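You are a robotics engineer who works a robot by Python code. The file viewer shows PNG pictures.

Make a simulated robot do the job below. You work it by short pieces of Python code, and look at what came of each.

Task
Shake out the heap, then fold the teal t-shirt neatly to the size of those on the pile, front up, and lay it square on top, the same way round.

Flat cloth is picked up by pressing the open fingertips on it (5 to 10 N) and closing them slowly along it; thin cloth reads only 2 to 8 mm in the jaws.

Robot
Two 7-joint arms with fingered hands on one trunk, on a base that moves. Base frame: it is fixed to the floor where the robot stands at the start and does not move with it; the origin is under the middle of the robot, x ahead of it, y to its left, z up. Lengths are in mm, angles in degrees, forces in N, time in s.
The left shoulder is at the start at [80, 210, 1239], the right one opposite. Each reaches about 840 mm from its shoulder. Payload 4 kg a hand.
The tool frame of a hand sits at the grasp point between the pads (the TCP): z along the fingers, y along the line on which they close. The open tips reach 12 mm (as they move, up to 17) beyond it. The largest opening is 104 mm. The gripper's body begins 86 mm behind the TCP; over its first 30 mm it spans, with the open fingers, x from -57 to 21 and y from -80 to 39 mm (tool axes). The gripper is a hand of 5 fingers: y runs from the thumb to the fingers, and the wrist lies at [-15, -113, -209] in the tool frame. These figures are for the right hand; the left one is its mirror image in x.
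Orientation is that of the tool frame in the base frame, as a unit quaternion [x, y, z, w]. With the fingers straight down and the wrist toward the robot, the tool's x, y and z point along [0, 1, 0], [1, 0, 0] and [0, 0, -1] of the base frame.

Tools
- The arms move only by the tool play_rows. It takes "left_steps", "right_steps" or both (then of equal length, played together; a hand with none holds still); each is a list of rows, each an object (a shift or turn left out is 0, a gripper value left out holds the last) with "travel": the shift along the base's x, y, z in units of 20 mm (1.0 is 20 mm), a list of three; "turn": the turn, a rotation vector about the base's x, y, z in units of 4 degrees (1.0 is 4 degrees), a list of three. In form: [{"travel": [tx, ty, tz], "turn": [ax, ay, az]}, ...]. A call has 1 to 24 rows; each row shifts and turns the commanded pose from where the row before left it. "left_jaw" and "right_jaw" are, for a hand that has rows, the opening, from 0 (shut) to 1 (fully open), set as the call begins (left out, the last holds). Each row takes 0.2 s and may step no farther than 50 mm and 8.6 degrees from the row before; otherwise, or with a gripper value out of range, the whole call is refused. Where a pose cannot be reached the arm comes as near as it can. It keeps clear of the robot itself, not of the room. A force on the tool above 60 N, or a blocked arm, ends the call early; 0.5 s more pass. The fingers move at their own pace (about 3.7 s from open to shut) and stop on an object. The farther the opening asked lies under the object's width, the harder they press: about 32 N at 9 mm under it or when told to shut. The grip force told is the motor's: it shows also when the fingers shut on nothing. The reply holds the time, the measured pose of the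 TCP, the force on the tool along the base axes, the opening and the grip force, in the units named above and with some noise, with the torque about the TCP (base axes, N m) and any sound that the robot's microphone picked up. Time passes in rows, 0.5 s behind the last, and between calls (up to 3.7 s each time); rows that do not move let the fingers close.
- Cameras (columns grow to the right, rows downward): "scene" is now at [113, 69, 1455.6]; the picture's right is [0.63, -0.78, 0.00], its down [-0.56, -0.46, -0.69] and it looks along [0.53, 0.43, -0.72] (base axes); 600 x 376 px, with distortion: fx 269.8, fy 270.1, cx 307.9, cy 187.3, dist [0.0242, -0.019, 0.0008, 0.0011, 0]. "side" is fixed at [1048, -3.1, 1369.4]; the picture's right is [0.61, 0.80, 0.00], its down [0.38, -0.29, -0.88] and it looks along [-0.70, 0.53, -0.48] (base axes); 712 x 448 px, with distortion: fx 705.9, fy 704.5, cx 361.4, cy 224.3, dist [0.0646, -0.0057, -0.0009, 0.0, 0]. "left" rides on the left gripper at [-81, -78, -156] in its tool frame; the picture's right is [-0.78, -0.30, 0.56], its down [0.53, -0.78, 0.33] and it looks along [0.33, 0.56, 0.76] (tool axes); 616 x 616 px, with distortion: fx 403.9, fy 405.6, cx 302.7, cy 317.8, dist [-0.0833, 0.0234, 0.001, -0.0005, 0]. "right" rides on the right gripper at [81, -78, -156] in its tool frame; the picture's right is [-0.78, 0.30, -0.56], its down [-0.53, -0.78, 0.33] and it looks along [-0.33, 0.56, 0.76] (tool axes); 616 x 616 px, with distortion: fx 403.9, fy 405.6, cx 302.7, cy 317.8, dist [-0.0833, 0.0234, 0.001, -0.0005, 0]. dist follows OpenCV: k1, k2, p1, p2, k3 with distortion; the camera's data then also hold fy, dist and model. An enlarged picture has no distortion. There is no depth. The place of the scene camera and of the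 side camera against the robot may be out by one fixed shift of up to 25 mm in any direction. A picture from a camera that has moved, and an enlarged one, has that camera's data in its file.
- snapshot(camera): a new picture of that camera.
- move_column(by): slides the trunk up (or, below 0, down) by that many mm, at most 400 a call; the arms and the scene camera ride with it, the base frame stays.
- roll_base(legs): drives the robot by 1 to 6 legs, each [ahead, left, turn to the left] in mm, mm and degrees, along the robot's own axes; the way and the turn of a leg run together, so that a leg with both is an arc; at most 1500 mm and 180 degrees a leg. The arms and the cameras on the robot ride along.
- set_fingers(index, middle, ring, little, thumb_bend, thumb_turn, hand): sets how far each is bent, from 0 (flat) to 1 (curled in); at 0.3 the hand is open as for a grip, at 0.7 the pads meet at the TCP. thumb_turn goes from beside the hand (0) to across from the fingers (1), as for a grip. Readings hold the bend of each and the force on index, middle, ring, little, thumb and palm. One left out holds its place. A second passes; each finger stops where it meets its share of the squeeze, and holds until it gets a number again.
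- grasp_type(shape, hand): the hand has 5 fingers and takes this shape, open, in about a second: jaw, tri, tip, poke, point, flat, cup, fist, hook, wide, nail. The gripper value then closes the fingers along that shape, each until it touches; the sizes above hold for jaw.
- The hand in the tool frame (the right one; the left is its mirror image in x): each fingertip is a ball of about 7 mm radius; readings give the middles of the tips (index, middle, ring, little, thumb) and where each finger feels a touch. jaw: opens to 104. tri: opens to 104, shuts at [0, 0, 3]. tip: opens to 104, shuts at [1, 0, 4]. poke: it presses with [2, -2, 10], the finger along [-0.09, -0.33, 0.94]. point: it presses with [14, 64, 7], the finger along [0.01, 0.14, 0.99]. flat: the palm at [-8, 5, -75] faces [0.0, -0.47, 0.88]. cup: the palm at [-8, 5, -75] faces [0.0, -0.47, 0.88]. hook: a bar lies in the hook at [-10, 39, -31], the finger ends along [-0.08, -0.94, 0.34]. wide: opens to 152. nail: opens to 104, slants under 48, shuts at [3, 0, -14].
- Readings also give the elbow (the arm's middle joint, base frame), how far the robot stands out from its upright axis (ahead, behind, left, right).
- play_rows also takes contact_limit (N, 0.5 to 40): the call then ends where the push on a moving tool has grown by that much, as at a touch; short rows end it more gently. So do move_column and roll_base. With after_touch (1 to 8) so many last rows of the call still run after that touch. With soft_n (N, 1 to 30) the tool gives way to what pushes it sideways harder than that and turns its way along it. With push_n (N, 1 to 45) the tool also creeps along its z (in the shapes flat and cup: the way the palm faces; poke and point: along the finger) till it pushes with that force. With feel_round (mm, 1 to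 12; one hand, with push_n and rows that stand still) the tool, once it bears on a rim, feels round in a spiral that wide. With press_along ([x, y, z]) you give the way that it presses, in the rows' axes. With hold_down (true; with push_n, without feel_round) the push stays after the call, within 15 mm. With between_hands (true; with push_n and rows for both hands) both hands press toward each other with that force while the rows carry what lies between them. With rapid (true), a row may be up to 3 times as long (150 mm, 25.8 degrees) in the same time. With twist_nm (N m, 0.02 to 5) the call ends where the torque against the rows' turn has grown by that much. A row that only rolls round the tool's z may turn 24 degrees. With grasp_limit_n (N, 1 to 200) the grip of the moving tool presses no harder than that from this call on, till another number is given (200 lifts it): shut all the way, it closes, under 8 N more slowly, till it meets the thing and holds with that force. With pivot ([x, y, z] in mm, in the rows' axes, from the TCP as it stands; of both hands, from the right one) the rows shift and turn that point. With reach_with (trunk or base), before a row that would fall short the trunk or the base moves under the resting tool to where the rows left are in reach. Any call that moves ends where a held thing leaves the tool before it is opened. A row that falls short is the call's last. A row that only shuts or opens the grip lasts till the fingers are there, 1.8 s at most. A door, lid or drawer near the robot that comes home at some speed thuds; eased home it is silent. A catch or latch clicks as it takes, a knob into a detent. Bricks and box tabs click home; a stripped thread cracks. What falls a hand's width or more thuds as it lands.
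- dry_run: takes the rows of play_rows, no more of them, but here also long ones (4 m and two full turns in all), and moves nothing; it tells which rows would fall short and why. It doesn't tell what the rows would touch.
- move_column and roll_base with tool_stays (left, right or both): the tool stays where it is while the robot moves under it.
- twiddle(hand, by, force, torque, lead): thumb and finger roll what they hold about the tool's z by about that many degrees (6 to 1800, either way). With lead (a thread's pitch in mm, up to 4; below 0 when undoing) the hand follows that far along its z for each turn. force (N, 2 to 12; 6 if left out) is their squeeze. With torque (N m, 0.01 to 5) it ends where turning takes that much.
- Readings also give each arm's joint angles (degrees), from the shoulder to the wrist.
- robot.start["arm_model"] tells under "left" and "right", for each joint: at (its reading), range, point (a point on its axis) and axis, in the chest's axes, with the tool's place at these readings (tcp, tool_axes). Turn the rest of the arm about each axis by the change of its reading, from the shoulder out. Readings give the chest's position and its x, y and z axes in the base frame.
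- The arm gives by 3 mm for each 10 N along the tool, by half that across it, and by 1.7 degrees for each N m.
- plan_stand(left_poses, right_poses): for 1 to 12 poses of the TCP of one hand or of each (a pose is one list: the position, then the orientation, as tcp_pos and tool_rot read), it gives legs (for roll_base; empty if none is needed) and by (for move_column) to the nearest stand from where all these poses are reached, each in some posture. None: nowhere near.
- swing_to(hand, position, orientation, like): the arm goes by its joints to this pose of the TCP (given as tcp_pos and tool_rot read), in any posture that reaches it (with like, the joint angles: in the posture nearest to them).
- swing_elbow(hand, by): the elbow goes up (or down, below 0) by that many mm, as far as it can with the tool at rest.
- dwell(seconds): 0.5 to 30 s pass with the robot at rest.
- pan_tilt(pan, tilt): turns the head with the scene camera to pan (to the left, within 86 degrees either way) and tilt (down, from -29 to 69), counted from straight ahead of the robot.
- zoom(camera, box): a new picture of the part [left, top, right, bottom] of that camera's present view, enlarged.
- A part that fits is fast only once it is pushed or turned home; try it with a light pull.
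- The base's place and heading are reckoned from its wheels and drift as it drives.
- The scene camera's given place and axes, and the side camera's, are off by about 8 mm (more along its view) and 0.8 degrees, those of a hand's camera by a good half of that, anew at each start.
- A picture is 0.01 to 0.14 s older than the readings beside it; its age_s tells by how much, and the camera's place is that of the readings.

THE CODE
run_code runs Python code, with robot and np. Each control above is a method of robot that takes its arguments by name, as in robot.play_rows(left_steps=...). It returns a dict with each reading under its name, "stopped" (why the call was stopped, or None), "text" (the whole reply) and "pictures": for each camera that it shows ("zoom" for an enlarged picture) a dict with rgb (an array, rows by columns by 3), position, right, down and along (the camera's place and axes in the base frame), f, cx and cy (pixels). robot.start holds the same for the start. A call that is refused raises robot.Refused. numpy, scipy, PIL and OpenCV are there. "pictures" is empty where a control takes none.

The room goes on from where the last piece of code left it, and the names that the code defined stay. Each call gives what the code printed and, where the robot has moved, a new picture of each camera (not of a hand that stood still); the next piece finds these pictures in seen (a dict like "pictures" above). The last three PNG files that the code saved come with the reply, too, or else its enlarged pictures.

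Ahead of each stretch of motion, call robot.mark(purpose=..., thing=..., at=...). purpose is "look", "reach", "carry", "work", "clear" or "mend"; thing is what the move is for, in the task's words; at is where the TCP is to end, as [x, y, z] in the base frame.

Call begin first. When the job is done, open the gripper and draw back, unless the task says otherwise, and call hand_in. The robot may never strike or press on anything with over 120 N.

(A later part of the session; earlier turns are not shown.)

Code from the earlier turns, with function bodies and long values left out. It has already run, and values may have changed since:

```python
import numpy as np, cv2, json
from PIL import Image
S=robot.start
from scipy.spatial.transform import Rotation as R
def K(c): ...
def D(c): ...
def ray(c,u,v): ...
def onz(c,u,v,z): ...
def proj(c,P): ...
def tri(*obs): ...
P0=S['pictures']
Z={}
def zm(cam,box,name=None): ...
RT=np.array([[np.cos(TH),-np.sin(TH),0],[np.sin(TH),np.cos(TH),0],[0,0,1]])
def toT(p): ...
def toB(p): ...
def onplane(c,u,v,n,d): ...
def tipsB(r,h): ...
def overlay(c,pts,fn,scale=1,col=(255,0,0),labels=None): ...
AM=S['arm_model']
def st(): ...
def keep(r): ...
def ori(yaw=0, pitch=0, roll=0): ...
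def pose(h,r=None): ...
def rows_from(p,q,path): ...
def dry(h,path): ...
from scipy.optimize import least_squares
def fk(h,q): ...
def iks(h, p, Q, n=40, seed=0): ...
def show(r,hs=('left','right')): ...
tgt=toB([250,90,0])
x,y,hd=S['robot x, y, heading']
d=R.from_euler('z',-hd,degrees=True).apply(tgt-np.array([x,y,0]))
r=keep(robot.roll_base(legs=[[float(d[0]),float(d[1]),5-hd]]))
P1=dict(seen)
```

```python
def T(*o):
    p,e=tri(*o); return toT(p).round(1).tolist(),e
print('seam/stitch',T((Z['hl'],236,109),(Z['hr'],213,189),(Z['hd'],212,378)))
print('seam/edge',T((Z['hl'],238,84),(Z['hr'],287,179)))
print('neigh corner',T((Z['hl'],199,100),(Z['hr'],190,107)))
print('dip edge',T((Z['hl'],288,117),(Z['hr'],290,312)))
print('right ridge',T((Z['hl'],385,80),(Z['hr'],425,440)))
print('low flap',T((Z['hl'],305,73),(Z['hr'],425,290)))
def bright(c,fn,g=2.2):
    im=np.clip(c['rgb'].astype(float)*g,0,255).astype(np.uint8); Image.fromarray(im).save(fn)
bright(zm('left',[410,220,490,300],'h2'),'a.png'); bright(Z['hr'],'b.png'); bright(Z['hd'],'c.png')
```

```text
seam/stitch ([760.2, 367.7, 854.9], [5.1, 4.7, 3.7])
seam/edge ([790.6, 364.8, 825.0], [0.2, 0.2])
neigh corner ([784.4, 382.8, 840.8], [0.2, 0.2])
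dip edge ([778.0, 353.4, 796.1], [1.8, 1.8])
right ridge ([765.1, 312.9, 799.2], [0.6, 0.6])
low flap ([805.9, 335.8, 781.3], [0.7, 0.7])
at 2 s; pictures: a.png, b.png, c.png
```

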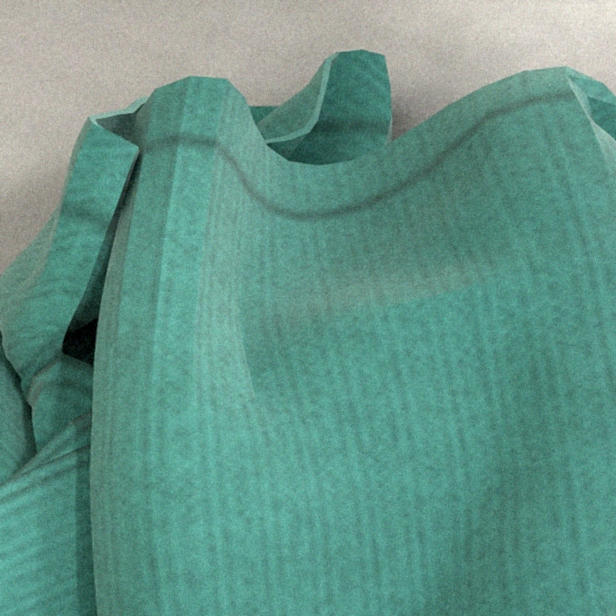

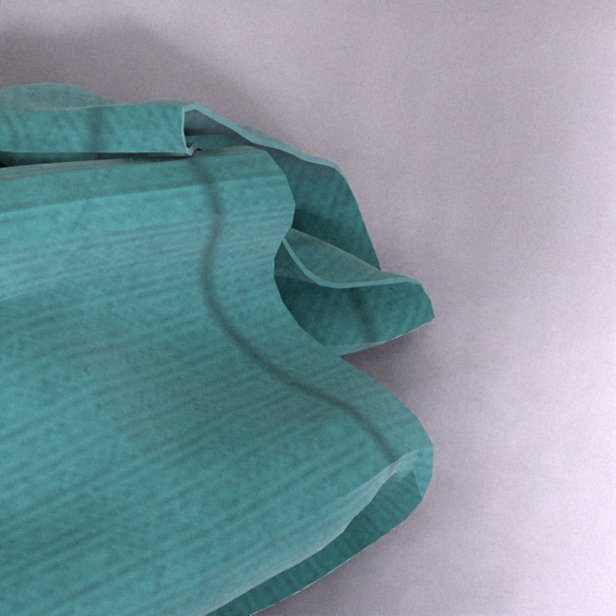

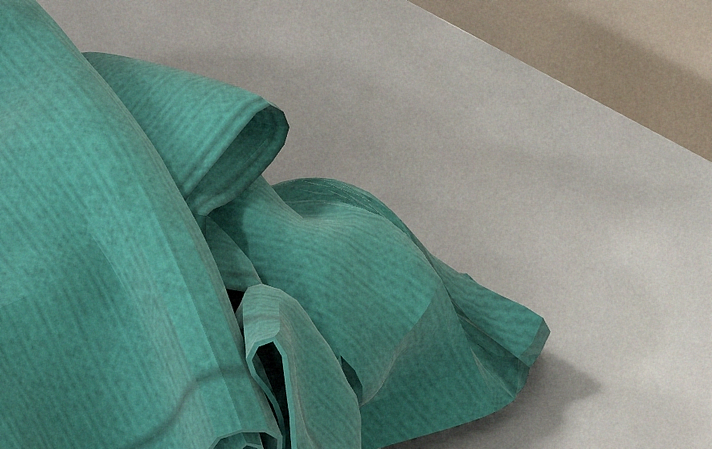

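```python
a=toT(onz(Z['hl'],236,109,855)); b=toT(onz(Z['hl'],215,250,870)); print(a,b,np.degrees(np.arctan2(*(a-b)[[1,0]])))
a=toT(onz(Z['hr'],213,189,855)); b=toT(onz(Z['hr'],0,211,862)); print(a,b,np.degrees(np.arctan2(*(a-b)[[1,0]])))
def chest(r=None):
    r=r or st(); return np.array(r['chest position']),R.from_matrix(np.array(r['chest axes']).T)
def ikT(h,pT,Q,n=20,k=6,pr=True):
    c,Rc=chest(); s=iks(h,Rc.inv().apply(toB(pT)-c),Rc.inv()*Q,n)
    if pr:
        for m,q,e in s[:k]: print(h,round(m),q.round().tolist(),toT(Rc.apply(e)+c).round())
    return s
for yaw in (60,-120,-30):
    print(yaw); ikT('left',[765,368,860],ori(yaw),k=4)
ikT('right',[640,-130,1050],ori(30,20),k=4);
```

```text
[758.96429386 372.75829674 855.        ] [697.52798115 410.00562608 870.        ] -31.22740555688243
[764.41041801 365.28285358 855.        ] [734.91744253 385.26253119 862.        ] -34.1152255476283
60
left 37 [-42.0, 31.0, 54.0, 86.0, -52.0, -78.0, 45.0] [420. 197. 977.]
left 32 [-37.0, 28.0, 45.0, 86.0, 132.0, 81.0, -132.0] [418. 219. 969.]
left 29 [-51.0, 44.0, 76.0, 86.0, 116.0, 66.0, -143.0] [ 435.  136. 1020.]
left 28 [-52.0, 47.0, 80.0, 86.0, 113.0, 63.0, -144.0] [ 439.  124. 1032.]
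-120
left 21 [35.0, 71.0, -89.0, 35.0, 110.0, -94.0, -122.0] [ 544.  485. 1142.]
left 13 [-0.0, 78.0, 112.0, 35.0, 94.0, 102.0, 24.0] [ 617.  287. 1186.]
left 10 [31.0, 61.0, -52.0, 35.0, 75.0, -105.0, -121.0] [ 534.  452. 1083.]
left 2 [-1.0, 65.0, 69.0, 35.0, 139.0, 113.0, 30.0] [ 591.  286. 1107.]
-30
left 42 [56.0, 31.0, -52.0, 86.0, 44.0, -73.0, -32.0] [388. 435. 975.]
left 41 [66.0, 43.0, -75.0, 86.0, 55.0, -63.0, -23.0] [ 385.  499. 1016.]
left 39 [49.0, 27.0, -40.0, 86.0, 40.0, -76.0, -36.0] [393. 410. 966.]
left 30 [13.0, 23.0, 9.0, 86.0, 25.0, -85.0, -50.0] [419. 327. 955.]
right 16 [78.0, 22.0, -48.0, 131.0, 60.0, -93.0, -22.0] [ 329. -214.  957.]
right 16 [-81.0, -44.0, 103.0, 131.0, 70.0, -71.0, -12.0] [ 272. -312. 1020.]
right 14 [-79.0, -52.0, 98.0, 131.0, 73.0, -63.0, -9.0] [ 259. -340. 1054.]
right 13 [49.0, 16.0, -15.0, 131.0, -126.0, 102.0, 152.0] [ 362. -165.  946.]
at 2 s; pictures: none, as the robot has not moved
```

```python
def ik_near(h,pT,Q,q0,w=0.02):
    c,Rc=chest(); p=Rc.inv().apply(toB(pT)-c); M=(Rc.inv()*Q).as_matrix(); rg=np.array(AM[h]['range']); q0=np.clip(np.array(q0,float),rg[:,0]+.1,rg[:,1]-.1)
    def f(q):
        a,b,_=fk(h,q); return np.r_[a-p,200*R.from_matrix(b@M.T).as_rotvec(),w*(q-q0)]
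    s=least_squares(f,q0,bounds=(rg[:,0],rg[:,1]))
    return s.x,np.linalg.norm(s.fun[:6]),toT(Rc.apply(fk(h,s.x)[2][3])+c)
qr=ik_near('right',[720,-110,1020],ori(25,15),[60,35,-60,110,45,-75,-15]); print(qr)
ql=ik_near('left',[762,368,935],ori(52),[15,25,-10,90,-15,-85,30]); print(ql)
# joint-space paths, checked against wall and table
for h,q1 in (('right',qr[0]),('left',ql[0])):
    q0=np.array(st()[h+'_joint angles']); c,Rc=chest()
    for s in np.linspace(0,1,6):
        p,M,pts=fk(h,q0+s*(q1-q0)); print(h,toT(Rc.apply(p)+c).round(),toT(Rc.apply(pts[3])+c).round(),toT(Rc.apply(pts[5])+c).round())
```

```text
(array([ 64.55882336,  32.92011857, -56.82908504, 118.69705088,
        45.76625046, -80.16008155,  -7.87492099]), np.float64(0.0018470480688179344), array([ 374.14698914, -258.58659573,  981.71040706]))
(array([   6.15188227,   27.52134513,  -12.24021969,   96.13624627,
        -25.43136508, -100.60327116,   47.86484257]), np.float64(0.004380710622347506), array([442.31162165, 324.88494783, 964.37230366]))
right [ 661.  180. 1072.] [ 345.  129. 1062.] [ 548.  165. 1281.]
right [ 766.  106. 1135.] [ 454.   70. 1040.] [ 599.   81. 1303.]
right [ 815.   26. 1162.] [ 512.  -31. 1021.] [ 621.    4. 1299.]
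right [ 820.  -43. 1137.] [ 509. -138. 1005.] [ 626.  -68. 1273.]
right [ 785.  -93. 1077.] [ 455. -221.  992.] [ 612. -136. 1235.]
right [ 720. -110. 1020.] [ 374. -259.  982.] [ 578. -193. 1193.]
left [ 525.  467. 1143.] [ 264.  570. 1106.] [ 411.  481. 1352.]
left [492. 492. 994.] [ 206.  492. 1032.] [ 436.  537. 1221.]
left [475. 425. 865.] [204. 399. 978.] [ 462.  507. 1089.]
left [526. 334. 808.] [257. 325. 946.] [ 529.  421. 1030.]
left [639. 305. 830.] [347. 296. 940.] [ 617.  340. 1065.]
left [762. 368. 935.] [442. 325. 964.] [ 680.  288. 1144.]
at 2 s; pictures: none, as the robot has not moved
```

```python
def swing(h,pT,Q,q0):
    q,e,el=ik_near(h,pT,Q,q0); print('plan',q.round(),round(e,1),el.round())
    r=keep(robot.swing_to(hand=h,position=toB(pT).tolist(),orientation=Q.as_quat().tolist(),like=q.tolist())); show(r,(h,)); return r
robot.mark(purpose='reach',thing='teal t-shirt',at=toB([720,-110,1020]).tolist())
swing('right',[720,-110,1020],ori(25,15),[60,35,-60,110,45,-75,-15])
robot.mark(purpose='reach',thing='teal t-shirt',at=toB([755,360,975]).tolist())
r=swing('left',[755,360,975],ori(45,10),[20,25,-20,95,-15,-90,35])
```

```text
plan [ 65.  33. -57. 119.  46. -80.  -8.] 0.0 [ 374. -259.  982.]
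t 8.5 stopped None
  right T [ 720.  -110.  1020.2] F [1.2, -2.0, 1.1] w 103.7 gf 0.1 ff [0.0, 0.0, 0.0, 0.0, 0.1, 0.0] q [75.0, 48.0, -75.0, 119.0, 52.0, -68.0, 3.0] elbT [ 360. -330. 1034.]
plan [ 13.  25. -25. 106. -28. -99.  45.] 0.0 [428. 339. 961.]
t 13.8 stopped None
  left T [755.7 359.2 974.9] F [0.9, -0.2, -2.0] w 103.7 gf 0.1 ff [0.0, 0.0, 0.0, 0.0, 0.0, 0.0] q [13.0, 25.0, -25.0, 106.0, -28.0, -100.0, 45.0] elbT [429. 341. 961.]
at 14 s; pictures: scene, right, left, side
```

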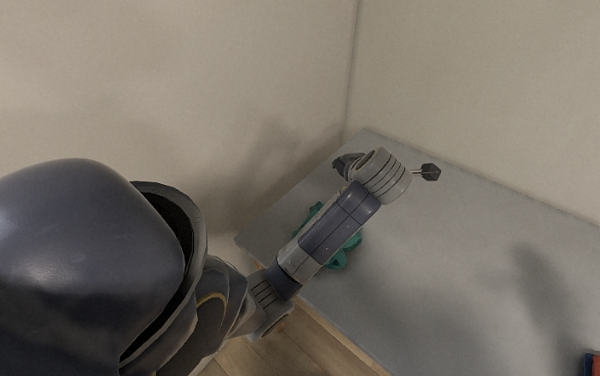

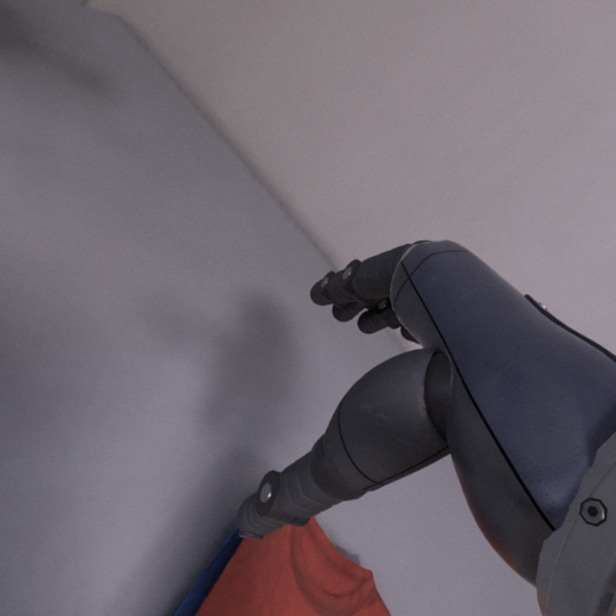

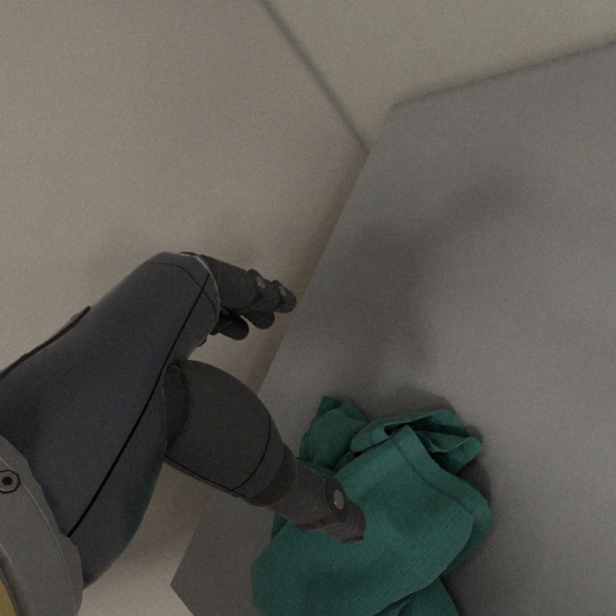

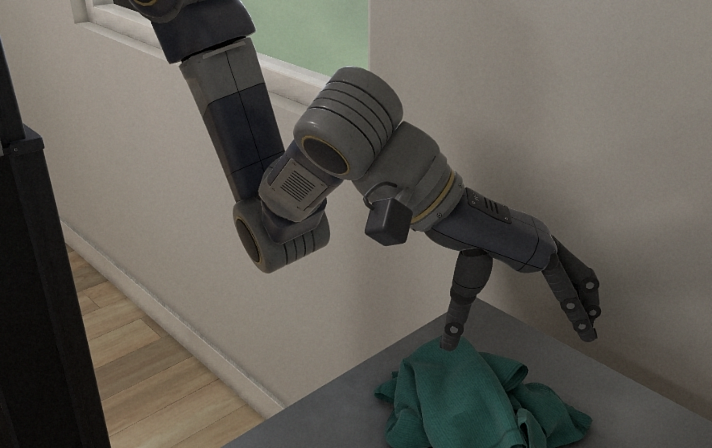

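```python
P2=dict(seen)
c=zm('left',[330,380,500,550],'h3'); bright(c,'a.png',1.8)
print('near corner',T((P2['left'],171,585),(P1['left'],377,485)),T((P2['left'],171,585),(P1['left'],377,485),(P1['side'],474,297)),'far',T((P2['left'],393,104),(P1['left'],251,174)))
```

```text
near corner ([534.4, 591.1, 795.9], [1.6, 1.6]) ([533.9, 589.6, 797.8], [1.7, 2.2, 1.6]) far ([1234.4, 606.9, 784.0], [1.2, 1.2])
at 14 s; pictures: a.png
```

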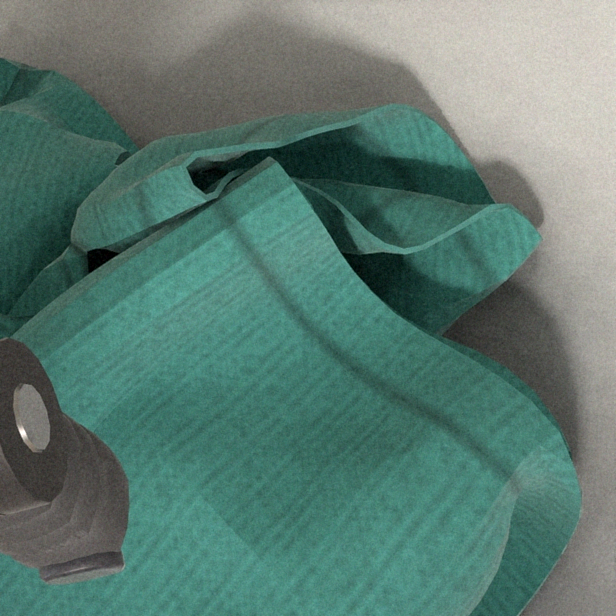

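```python
print('A stitch',T((Z['h3'],221,205),(Z['h2'],180,141)),T((Z['h3'],221,205),(Z['h2'],180,141),(Z['hd'],198,380)))
print('A edge',T((Z['h3'],272,158),(Z['h2'],190,77)))
print('B edge',T((Z['h3'],205,195),(Z['h2'],139,150)),T((Z['h3'],187,166),(Z['h2'],89,118)))
print('dip stitch',T((Z['h3'],375,382),(Z['h2'],300,216)))
print('right',T((Z['h3'],518,487),(Z['h2'],578,100)))
print('flap',T((Z['h3'],510,204),(Z['h2'],335,53)))
```

```text
A stitch ([760.1, 373.8, 855.8], [1.3, 1.3]) ([758.0, 370.7, 854.8], [5.1, 2.6, 7.6])
A edge ([771.9, 367.0, 854.3], [2.1, 2.1])
B edge ([761.7, 379.1, 856.2], [0.2, 0.2]) ([766.1, 381.8, 864.0], [1.7, 1.7])
dip stitch ([747.2, 356.3, 823.3], [8.9, 8.9])
right ([737.0, 317.1, 831.0], [1.6, 1.6])
flap ([787.4, 340.3, 809.4], [1.2, 1.2])
at 14 s; pictures: none, as the robot has not moved
```

```python
from scipy.spatial.transform import Slerp
CMD={}
def cur(h):
    p,q=pose(h); return toT(p),q
def smooth(n):
    s=np.arange(1,n+1)/n; return 0.5*s+0.5*(3*s**2-2*s**3)
def seg(h,way,n=None,vmax=35,wmax=7,start=None):
    # way: list of (pT,Q); one flowing path through the points, sampled to n rows
    p,q=start or cur(h); Ps=[p]+[np.array(w[0],float) for w in way]; Qs=[q]
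    for w in way: Qs.append(w[1] if w[1] is not None else Qs[-1])
    cost=[max(np.linalg.norm(Ps[i+1]-Ps[i])/vmax,np.degrees((Qs[i+1]*Qs[i].inv()).magnitude())/wmax,1e-3) for i in range(len(way))]
    cum=np.r_[0,np.cumsum(cost)]
    if n is None: return int(np.ceil(cum[-1]*1.25))
    s=np.clip(smooth(n)*cum[-1],0,cum[-1]); sl=Slerp(cum,R.concatenate(Qs))
    return [(np.array([np.interp(x,cum,[P[k] for P in Ps]) for k in range(3)]),sl(x)) for x in s]
def torows(h,path,start=None):
    p,q=start or cur(h)
    return rows_from(toB(p),q,[(toB(P),Q) for P,Q in path])
def go(left=None,right=None,n=None,vmax=35,wmax=7,hold=0,dry=False,quiet=False,**kw):
    ws={h:w for h,w in (('left',left),('right',right)) if w is not None}
    if n is None: n=max(1,max(seg(h,w,None,vmax,wmax) for h,w in ws.items()))
    rows={h:torows(h,seg(h,w,n,vmax,wmax))+[{'travel':[0,0,0]}]*hold for h,w in ws.items()}
    N=n+hold
    if dry:
        k=int(np.ceil(n/24)); rows={h:torows(h,seg(h,w,min(n,24),vmax,wmax)) for h,w in ws.items()}
        t=robot.dry_run(**{h+'_steps':v for h,v in rows.items()})['text']; print([l for l in t.split('\n') if 'fingertips' not in l]); return
    for i in range(0,N,24):
        r=keep(robot.play_rows(**{h+'_steps':v[i:i+24] for h,v in rows.items()},**kw))
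        if r['stopped']: break
    if not quiet: show(r,tuple(ws))
    return r
robot.mark(purpose='reach',thing='teal t-shirt, hem corner',at=toB([742,383,850]).tolist())
r=keep(robot.grasp_type(shape='tip',hand='left')); print(r['left_fingertips'],r['left_bend'])
r=go(left=[([742,383,895],ori(55,0))],left_jaw=0.3,vmax=15,hold=4)
print(r['left_fingertips'],toT(tipsB(r,'left')).round())
```

```text
[[0.3, 57.8, 2.0], [9.1, -4.3, -46.0], [24.7, -6.7, -52.8], [36.3, -8.8, -56.8], [0.1, -59.2, 1.6]] [0.31, 0.92, 0.94, 0.93, 0.3, 0.97]
t 18.3 stopped None
  left T [740.5 383.3 895.5] F [-0.8, -1.5, -0.4] w 29.4 gf 0.0 ff [0.0, 0.0, 0.0, 0.0, 0.0, 0.0] q [15.0, 20.0, -21.0, 98.0, -25.0, -96.0, 53.0] elbT [405. 337. 952.]
[[0.2, 22.3, 4.5], [8.7, -3.4, -46.7], [24.2, -6.8, -54.9], [36.2, -7.8, -61.9], [-0.3, -22.9, 3.2]] [[753. 402. 891.]
 [731. 385. 942.]
 [717. 391. 950.]
 [706. 397. 957.]
 [728. 364. 892.]]
at 18 s; pictures: scene, left, side
```

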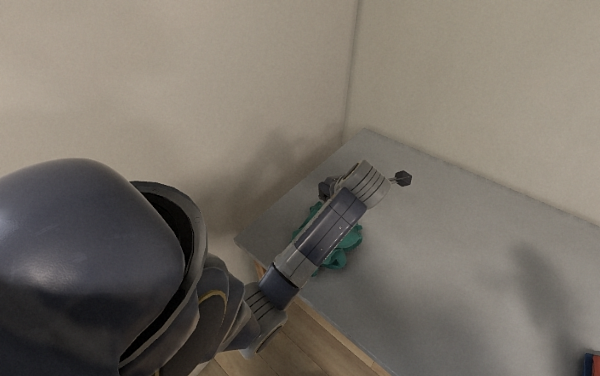

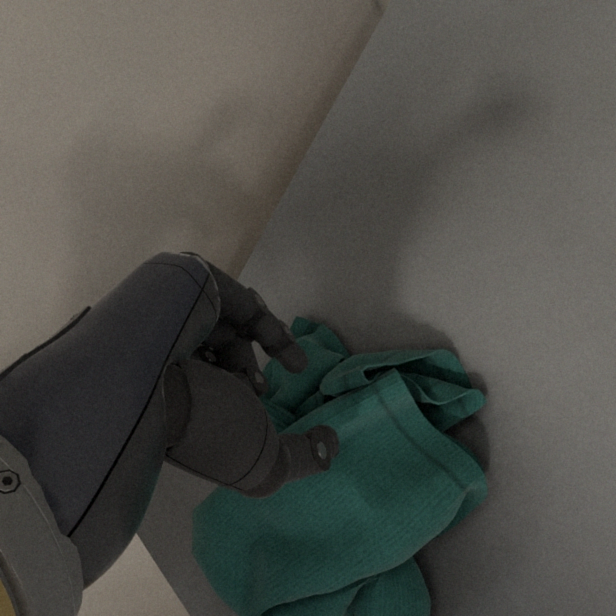

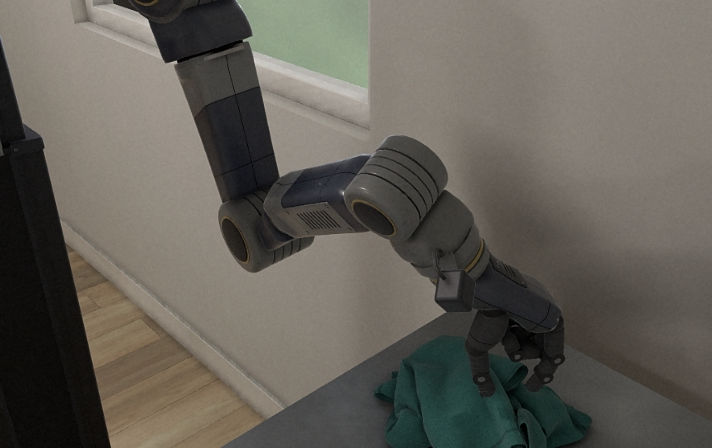

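```python
P3=dict(seen)
c=zm('left',[270,310,440,480],'h4'); d=zm('side',[450,350,606,448],'d4')
pts=np.vstack([tipsB(st(),'left')[[0,4]],toB([[760,373,856],[740,386,862],[748,396,855],[725,363,855]])])
def ov(c,pts,fn,g=1.9,**k):
    c=dict(c); c['rgb']=np.clip(c['rgb'].astype(float)*g,0,255).astype(np.uint8); overlay(c,pts,fn,labels=list(range(len(pts))),**k)
ov(c,pts,'a.png'); ov(d,pts,'b.png')
```

```text
at 18 s; pictures: a.png, b.png
```

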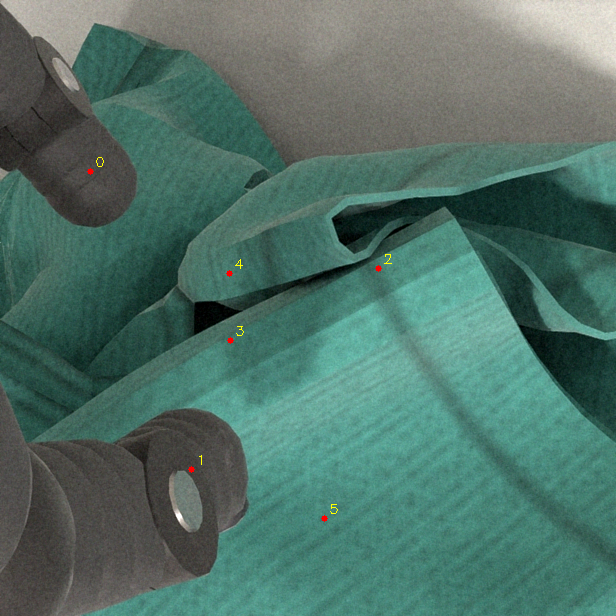

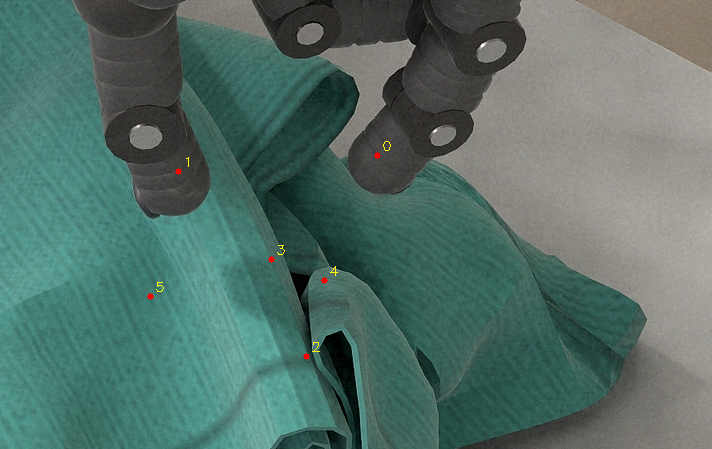

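```python
r=go(left=[([729,386,872],None),([727,387,852],None)],vmax=12)
r=keep(robot.play_rows(left_steps=[{'travel':[0,0,0]}]*7,left_jaw=0.0)); show(r,('left',))
c=zm('left',[270,310,440,480]); bright(c,'a.png',1.9); bright(zm('side',[450,350,606,448]),'b.png',1.9)
```

```text
t 19.5 stopped None
  left T [727.1 387.5 852. ] F [0.0, -1.1, 1.8] w 29.4 gf 0.0 ff [0.0, 0.1, 0.0, 0.0, 0.0, 0.0] q [16.0, 14.0, -20.0, 96.0, -27.0, -89.0, 55.0] elbT [372. 329. 944.]
t 22.7 stopped None
  left T [727.4 386.9 852.3] F [-0.1, -1.0, 1.8] w 0.0 gf 32.0 ff [0.1, 0.0, 0.0, 0.1, 0.1, 0.0] q [16.0, 14.0, -20.0, 96.0, -27.0, -89.0, 55.0] elbT [372. 329. 944.]
at 23 s; pictures: scene, left, side, a.png, b.png
```

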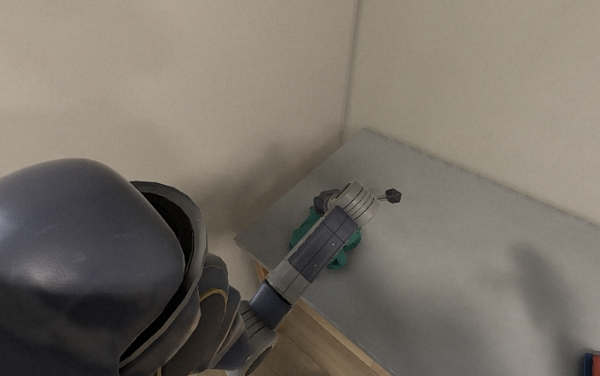

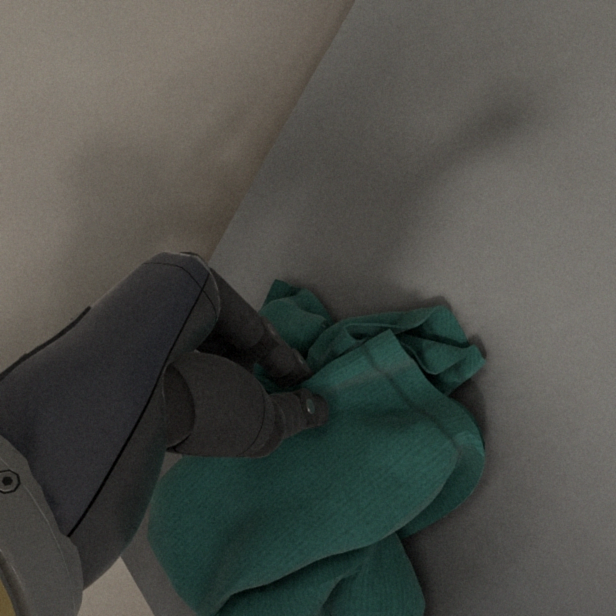

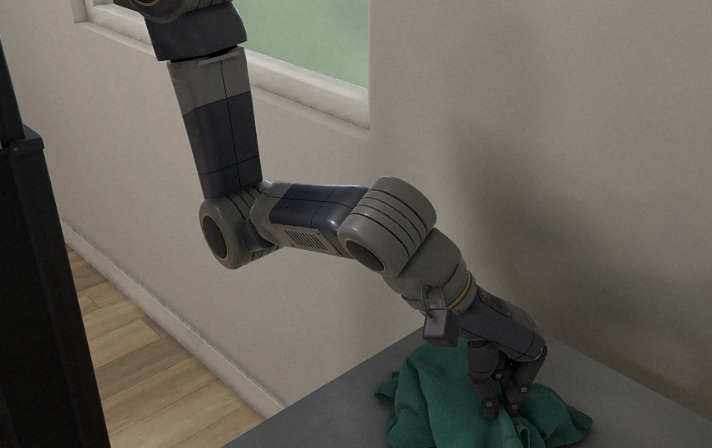

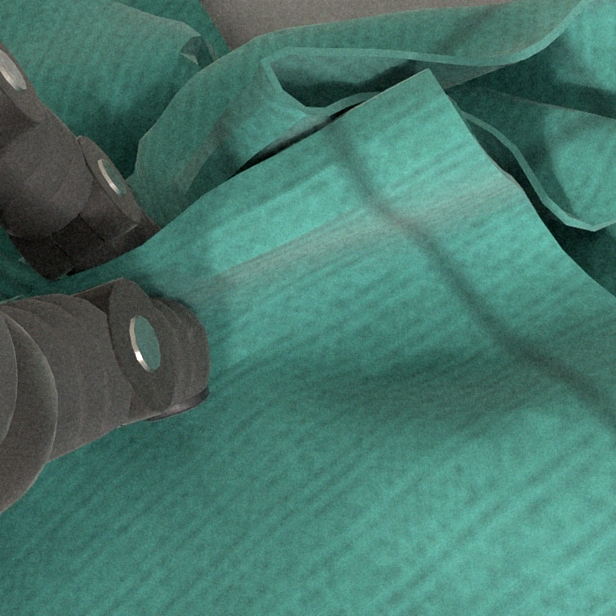

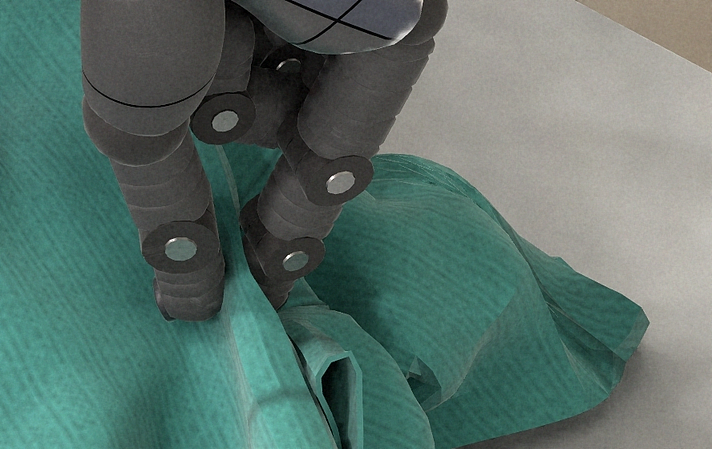

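```python
def axes(z,y):
    z=np.array(z,float);z/=np.linalg.norm(z);y=np.array(y,float);y-=z*(y@z);y/=np.linalg.norm(y)
    return R.from_matrix(RT@np.array([np.cross(y,z),y,z]).T)
QL=axes([0.75,-0.66,0],[0.66,0.75,0])
print(toT(QL.as_matrix().T).round(2))
ikT('left',[690,230,1340],QL,k=5)
way=[([722,378,930],ori(50,0)),([700,290,1120],axes([0.4,-0.35,-0.75],[0.7,0.7,0])),([690,230,1340],QL)]
go(left=way,dry=True)
```

```text
[[ 0.    0.   -1.  ]
 [ 0.66  0.75  0.  ]
 [ 0.75 -0.66  0.  ]]
left 6 [31.0, 63.0, -35.0, 141.0, 15.0, -99.0, 125.0] [ 537.  449. 1087.]
left 6 [-25.0, 53.0, 14.0, 141.0, -12.0, -101.0, 76.0] [ 527.  205. 1043.]
left 6 [-64.0, 75.0, 47.0, 141.0, 151.0, 86.0, -142.0] [ 437.   43. 1146.]
left 1 [34.0, 65.0, -38.0, 141.0, -163.0, 98.0, -52.0] [ 533.  465. 1098.]
left 1 [-37.0, 56.0, 25.0, 141.0, 163.0, 98.0, -114.0] [ 510.  155. 1058.]
['every row is in reach']
at 23 s; pictures: scene, side
```

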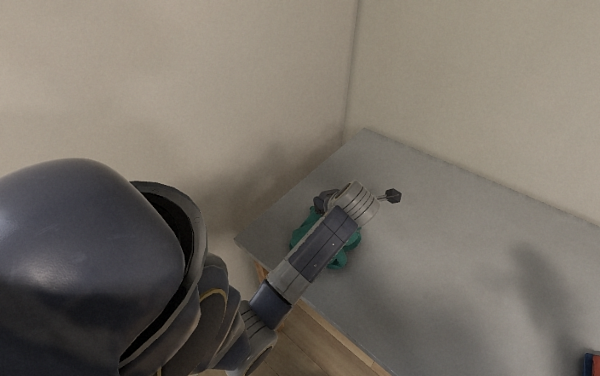

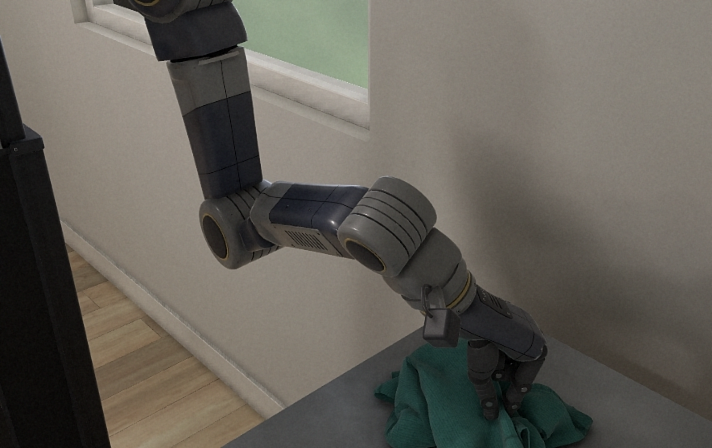

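```python
for p,Q in [([740,220,1340],axes([0.34,-0.94,0],[0.94,0.34,0.0])),([740,220,1340],axes([0.34,-0.94,0],[0.9,0.3,0.4])),([740,220,1340],axes([0.5,-0.85,0.15],[0.7,0.5,0.5]))]:
    print(toT(Q.as_matrix().T).round(2).tolist()); ikT('left',p,Q,n=12,k=2)
```

```text
[[-0.0, -0.0, -1.0], [0.94, 0.34, -0.0], [0.34, -0.94, 0.0]]
left 27 [45.0, 55.0, -30.0, 120.0, -120.0, 64.0, -85.0] [ 482.  477. 1053.]
left 27 [24.0, 49.0, -8.0, 120.0, -127.0, 79.0, -95.0] [ 516.  395. 1029.]
[[0.37, 0.13, -0.92], [0.87, 0.31, 0.39], [0.34, -0.94, -0.0]]
left 28 [75.0, 83.0, -75.0, 119.0, 18.0, -8.0, 143.0] [ 381.  597. 1201.]
left 28 [63.0, 59.0, -55.0, 119.0, 65.0, -29.0, 77.0] [ 421.  535. 1074.]
[[0.5, 0.15, -0.85], [0.7, 0.5, 0.5], [0.5, -0.85, 0.15]]
left 22 [26.0, 29.0, -19.0, 125.0, -135.0, 38.0, -124.0] [435. 366. 968.]
left 22 [-17.0, 31.0, 29.0, 125.0, 48.0, -53.0, 36.0] [453. 256. 973.]
at 23 s; pictures: none, as the robot has not moved
```

```python
QL=axes([0.5,-0.85,-0.1],[0.8,0.45,0.35])
way=[([724,380,930],ori(50,0)),([730,300,1130],axes([0.35,-0.45,-0.75],[0.75,0.65,0.1])),([740,220,1350],QL)]
go(left=way,dry=True)
robot.mark(purpose='work',thing='shake out the teal t-shirt',at=toB([740,220,1350]).tolist())
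r=go(left=way,vmax=30)
r=keep(robot.pan_tilt(pan=8,tilt=40)); print(r['head pan, tilt'])
```

```text
['every row is in reach']
t 27.5 stopped None
  left T [ 740.1  219.5 1349.7] F [-2.5, -1.8, -5.3] w 0.0 gf 32.0 ff [0.0, 0.0, 0.0, 0.0, 0.0, 0.0] q [2.0, 47.0, 10.0, 126.0, 35.0, -80.0, 59.0] elbT [ 527.  313. 1020.]
[8.0, 40.1]
at 30 s; pictures: scene, left, side
```

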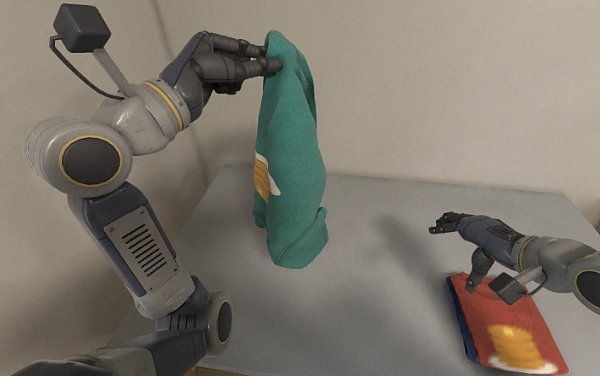

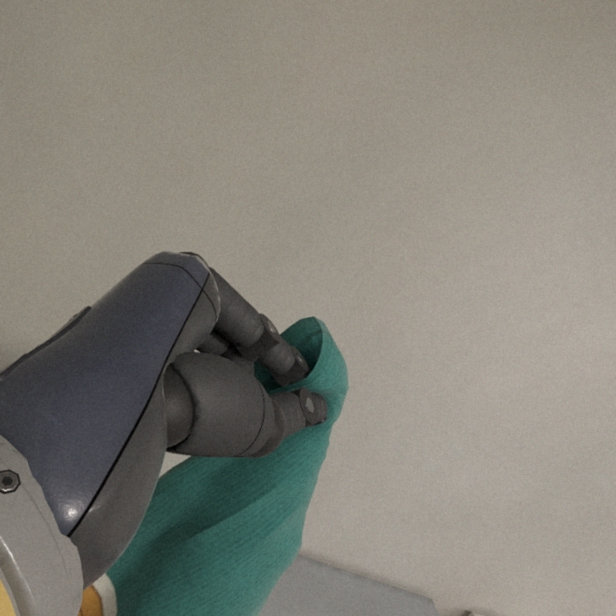

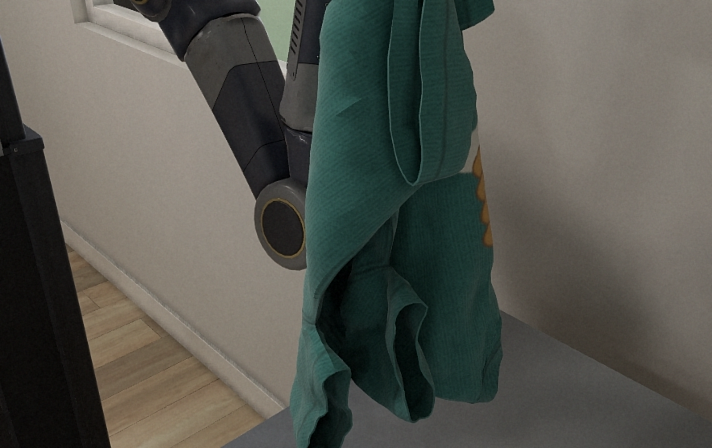

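```python
P4=dict(seen)
bright(zm('scene',[200,10,380,280],'s5'),'a.png',1.4); bright(zm('side',[300,0,520,230],'d5'),'b.png',1.9)
r=robot.snapshot(camera='right'); P4['right']=r['pictures']['right']; bright(P4['right'],'c.png',1.2)
```

```text
at 31 s; pictures: a.png, b.png, c.png
```

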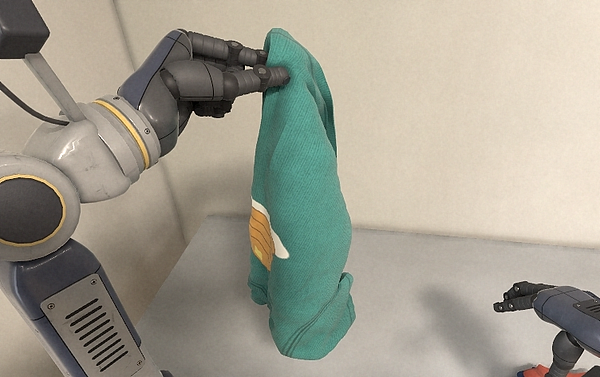

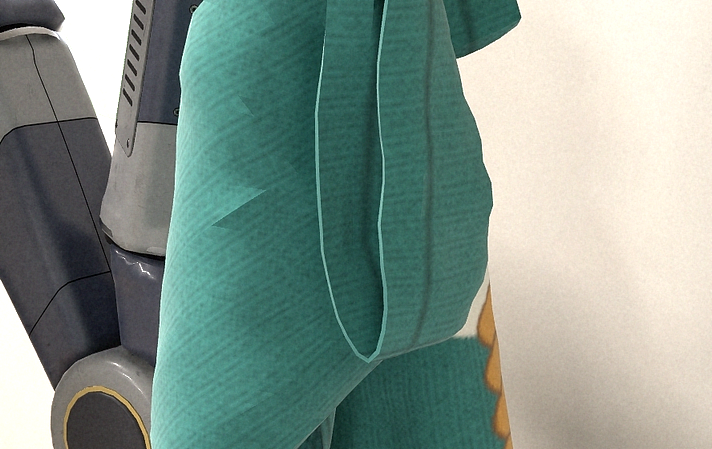

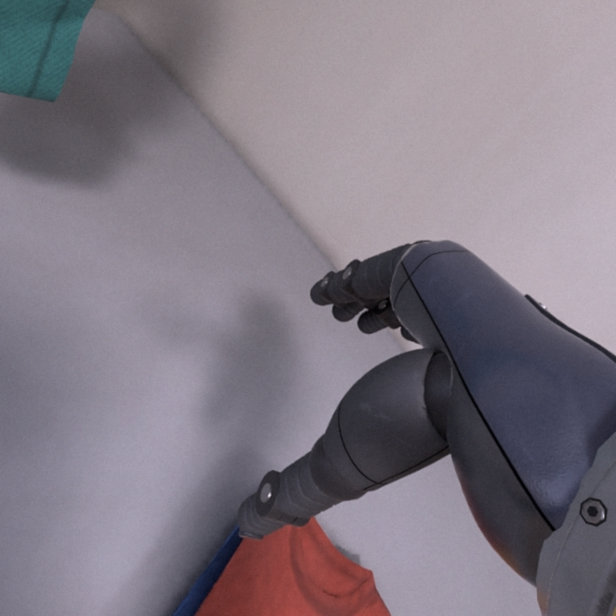

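```python
c=zm('right',[0,0,130,130],'r5'); bright(c,'a.png',1.5)
print('B',T((P4['right'],55,100),(Z['d5'],368,360)), 'sleeve?',T((P4['right'],55,100),(P4['side'],420,420)),T((P4['right'],55,100),(P4['side'],330,447)))
print(toT(P4['right']['position']),toT(P4['side']['position']),toT(P4['scene']['position']))
bright(zm('side',[270,230,520,448],'d6'),'b.png',2.2)
```

```text
B ([745.1, 159.5, 1085.5], [103.2, 103.2]) sleeve? ([786.5, 183.6, 970.3], [28.8, 28.8]) ([758.5, 131.7, 985.2], [7.6, 7.6])
[ 580.11320969  -85.98740571 1151.1       ] [1043.84148027  -94.43613754 1369.4       ] [ 386.65265023  112.22806274 1467.6       ]
at 31 s; pictures: a.png, b.png
```

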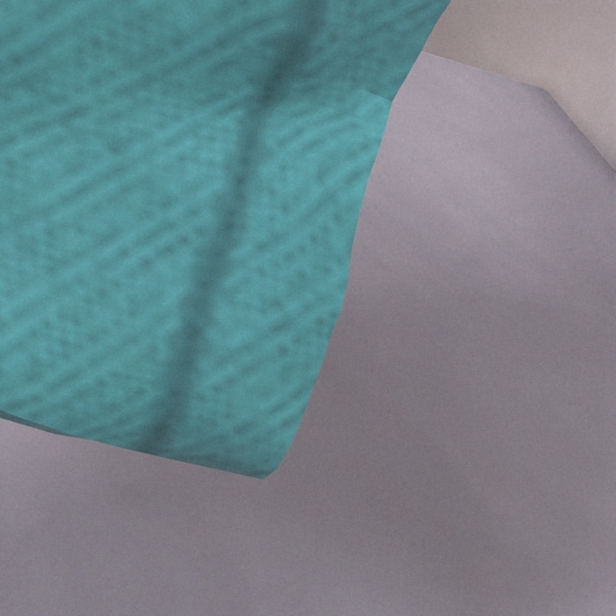

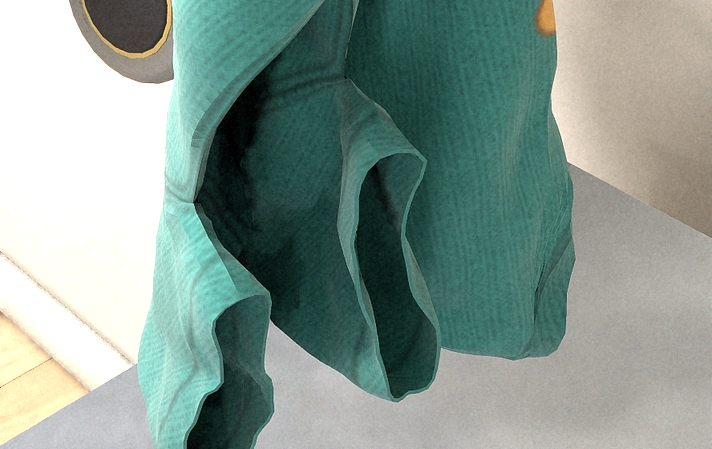

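```python
o,d=ray(Z['d5'],368,360)
for t in (380,420,460): print(toT(o+t*d).round())
QR=axes([-0.05,1,-0.1],[1,0.05,0.15])
way=[([820,30,1160],QR)]
go(right=way,dry=True)
robot.mark(purpose='reach',thing='teal t-shirt, second hem corner',at=toB([790,180,1160]).tolist())
keep(robot.grasp_type(shape='tip',hand='right'))
r=go(right=way,right_jaw=0.4)
```

```text
[ 810.  158. 1208.]
[ 785.  185. 1191.]
[ 761.  211. 1174.]
['every row is in reach']
t 35.0 stopped None
  right T [ 820.7   30.  1160. ] F [-3.7, 0.6, 0.9] w 40.5 gf 0.0 ff [0.1, 0.0, 0.1, 0.1, 0.0, 0.0] q [42.0, 44.0, -48.0, 86.0, 102.0, -49.0, 22.0] elbT [ 461. -254. 1012.]
at 35 s; pictures: scene, right, side
```

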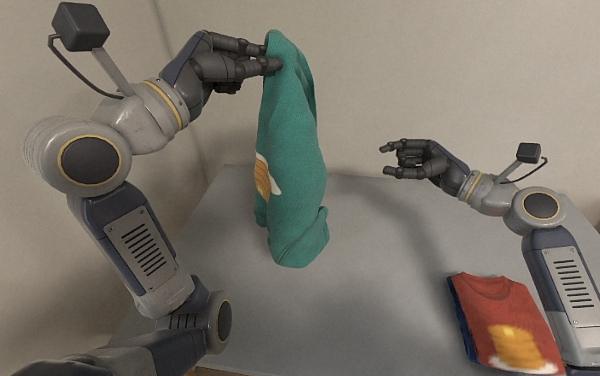

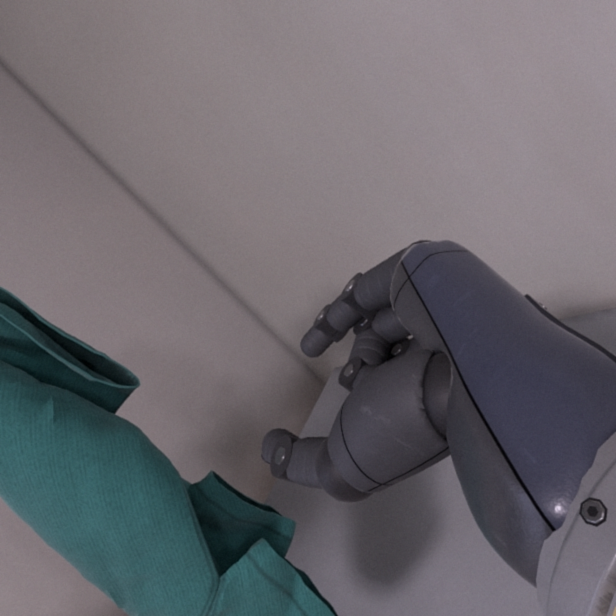

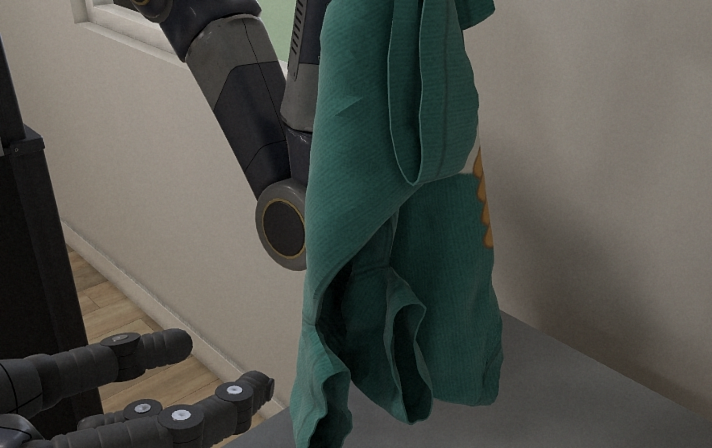

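```python
P5=dict(seen)
bright(zm('right',[0,280,180,460],'r6'),'a.png',2.0); bright(zm('side',[350,80,500,220],'d6'),'b.png',2.0)
print('B',T((P5['right'],139,383),(P5['side'],413,185)))
pts=tipsB(st(),'right')[[0,4]]
ov(P5['side'],pts,'c.png',1.5)
```

```text
B ([808.4, 158.0, 1204.8], [2.5, 2.5])
at 35 s; pictures: a.png, b.png, c.png
```

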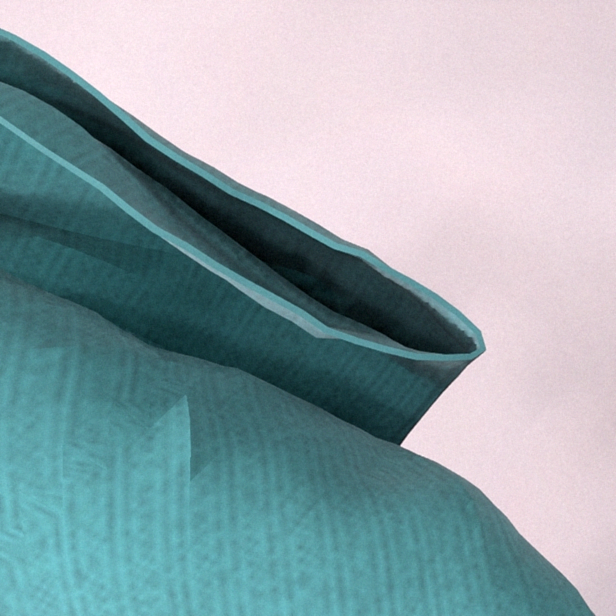

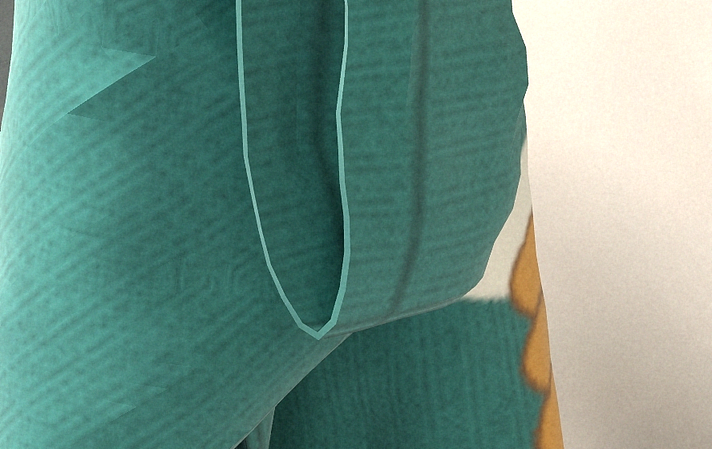

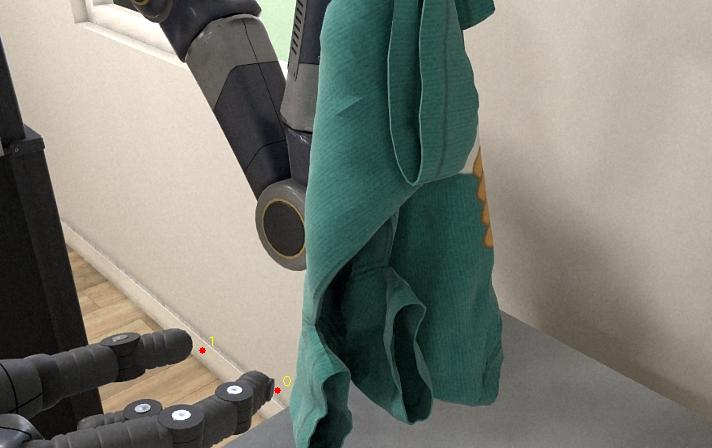

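```python
def plane(c,p,q):
    o,a=ray(c,*p);_,b=ray(c,*q);n=np.cross(a,b);return n/np.linalg.norm(n)
d=np.cross(plane(Z['r6'],(483,352),(400,445)),plane(Z['d6'],(325,338),(465,297)));d/=np.linalg.norm(d);print('seam dir',toT(d).round(2))
d=np.cross(plane(Z['r6'],(483,348),(280,255)),plane(Z['d6'],(318,335),(295,130)));d/=np.linalg.norm(d);print('hem dir',toT(d).round(2))
for du in (0,12,24): print(T((P5['right'],139,383),(P5['side'],413+du,187)))
c=zm('right',[240,290,420,490]); ov(c,tipsB(st(),'right')[[0,4]],'a.png',1.5)
c=zm('scene',[370,120,460,190]); ov(c,tipsB(st(),'right')[[0,4]],'b.png',1.3)
c=zm('scene',[220,15,340,160]); ov(c,np.vstack([tipsB(st(),'left')[[0,4]],toB([809,165,1204])]),'c.png',1.3)
```

```text
seam dir [-0.09  0.99 -0.14]
hem dir [-0.22  0.03  0.97]
([808.5, 157.8, 1204.3], [2.0, 2.0])
([810.5, 165.3, 1202.9], [1.7, 1.7])
([812.5, 172.7, 1201.5], [1.4, 1.4])
at 35 s; pictures: a.png, b.png, c.png
```

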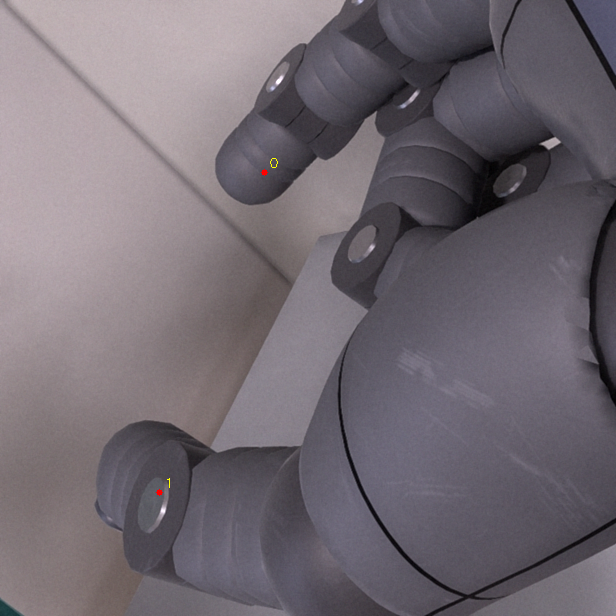

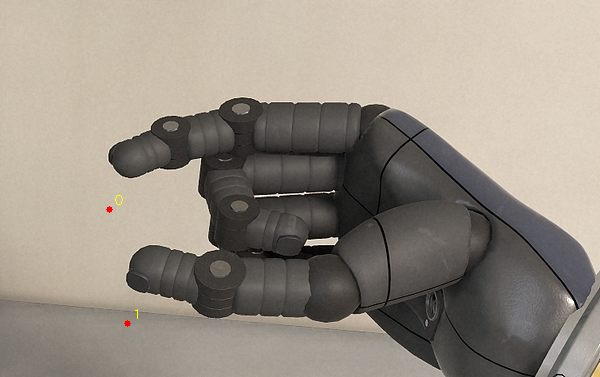

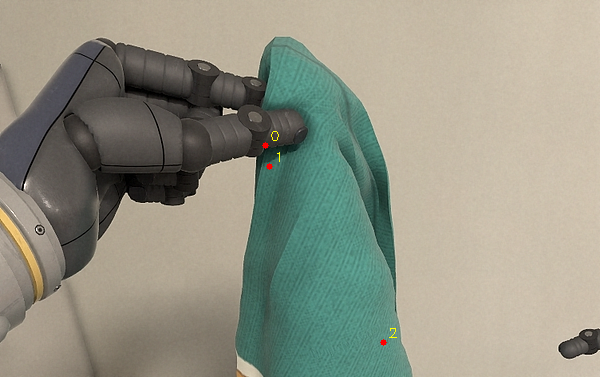

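```python
CAL=[]   # (camera name, camera dict, 3D point, u, v)
QR=axes([-0.18,0.98,-0.1],[0.97,0.2,0.15])
r=go(right=[([815,135,1218],QR)],right_jaw=0.3,vmax=22)
P6=dict(seen) if False else None
c=zm('right',[190,300,390,500],'r7'); ov(c,np.vstack([tipsB(st(),'right')[[0,4]],toB([810,165,1203])]),'a.png',1.8)
c=zm('side',[280,70,520,250],'d7'); ov(c,np.vstack([tipsB(st(),'right')[[0,4]],toB([810,165,1203])]),'b.png',1.8)
```

```text
t 36.7 stopped None
  right T [ 814.8  135.7 1218.2] F [-2.2, 0.3, 0.9] w 29.7 gf 0.0 ff [0.0, 0.0, 0.0, 0.0, 0.0, 0.0] q [28.0, 55.0, -49.0, 84.0, 99.0, -42.0, 34.0] elbT [ 526. -236. 1056.]
at 37 s; pictures: scene, right, side, a.png, b.png
```

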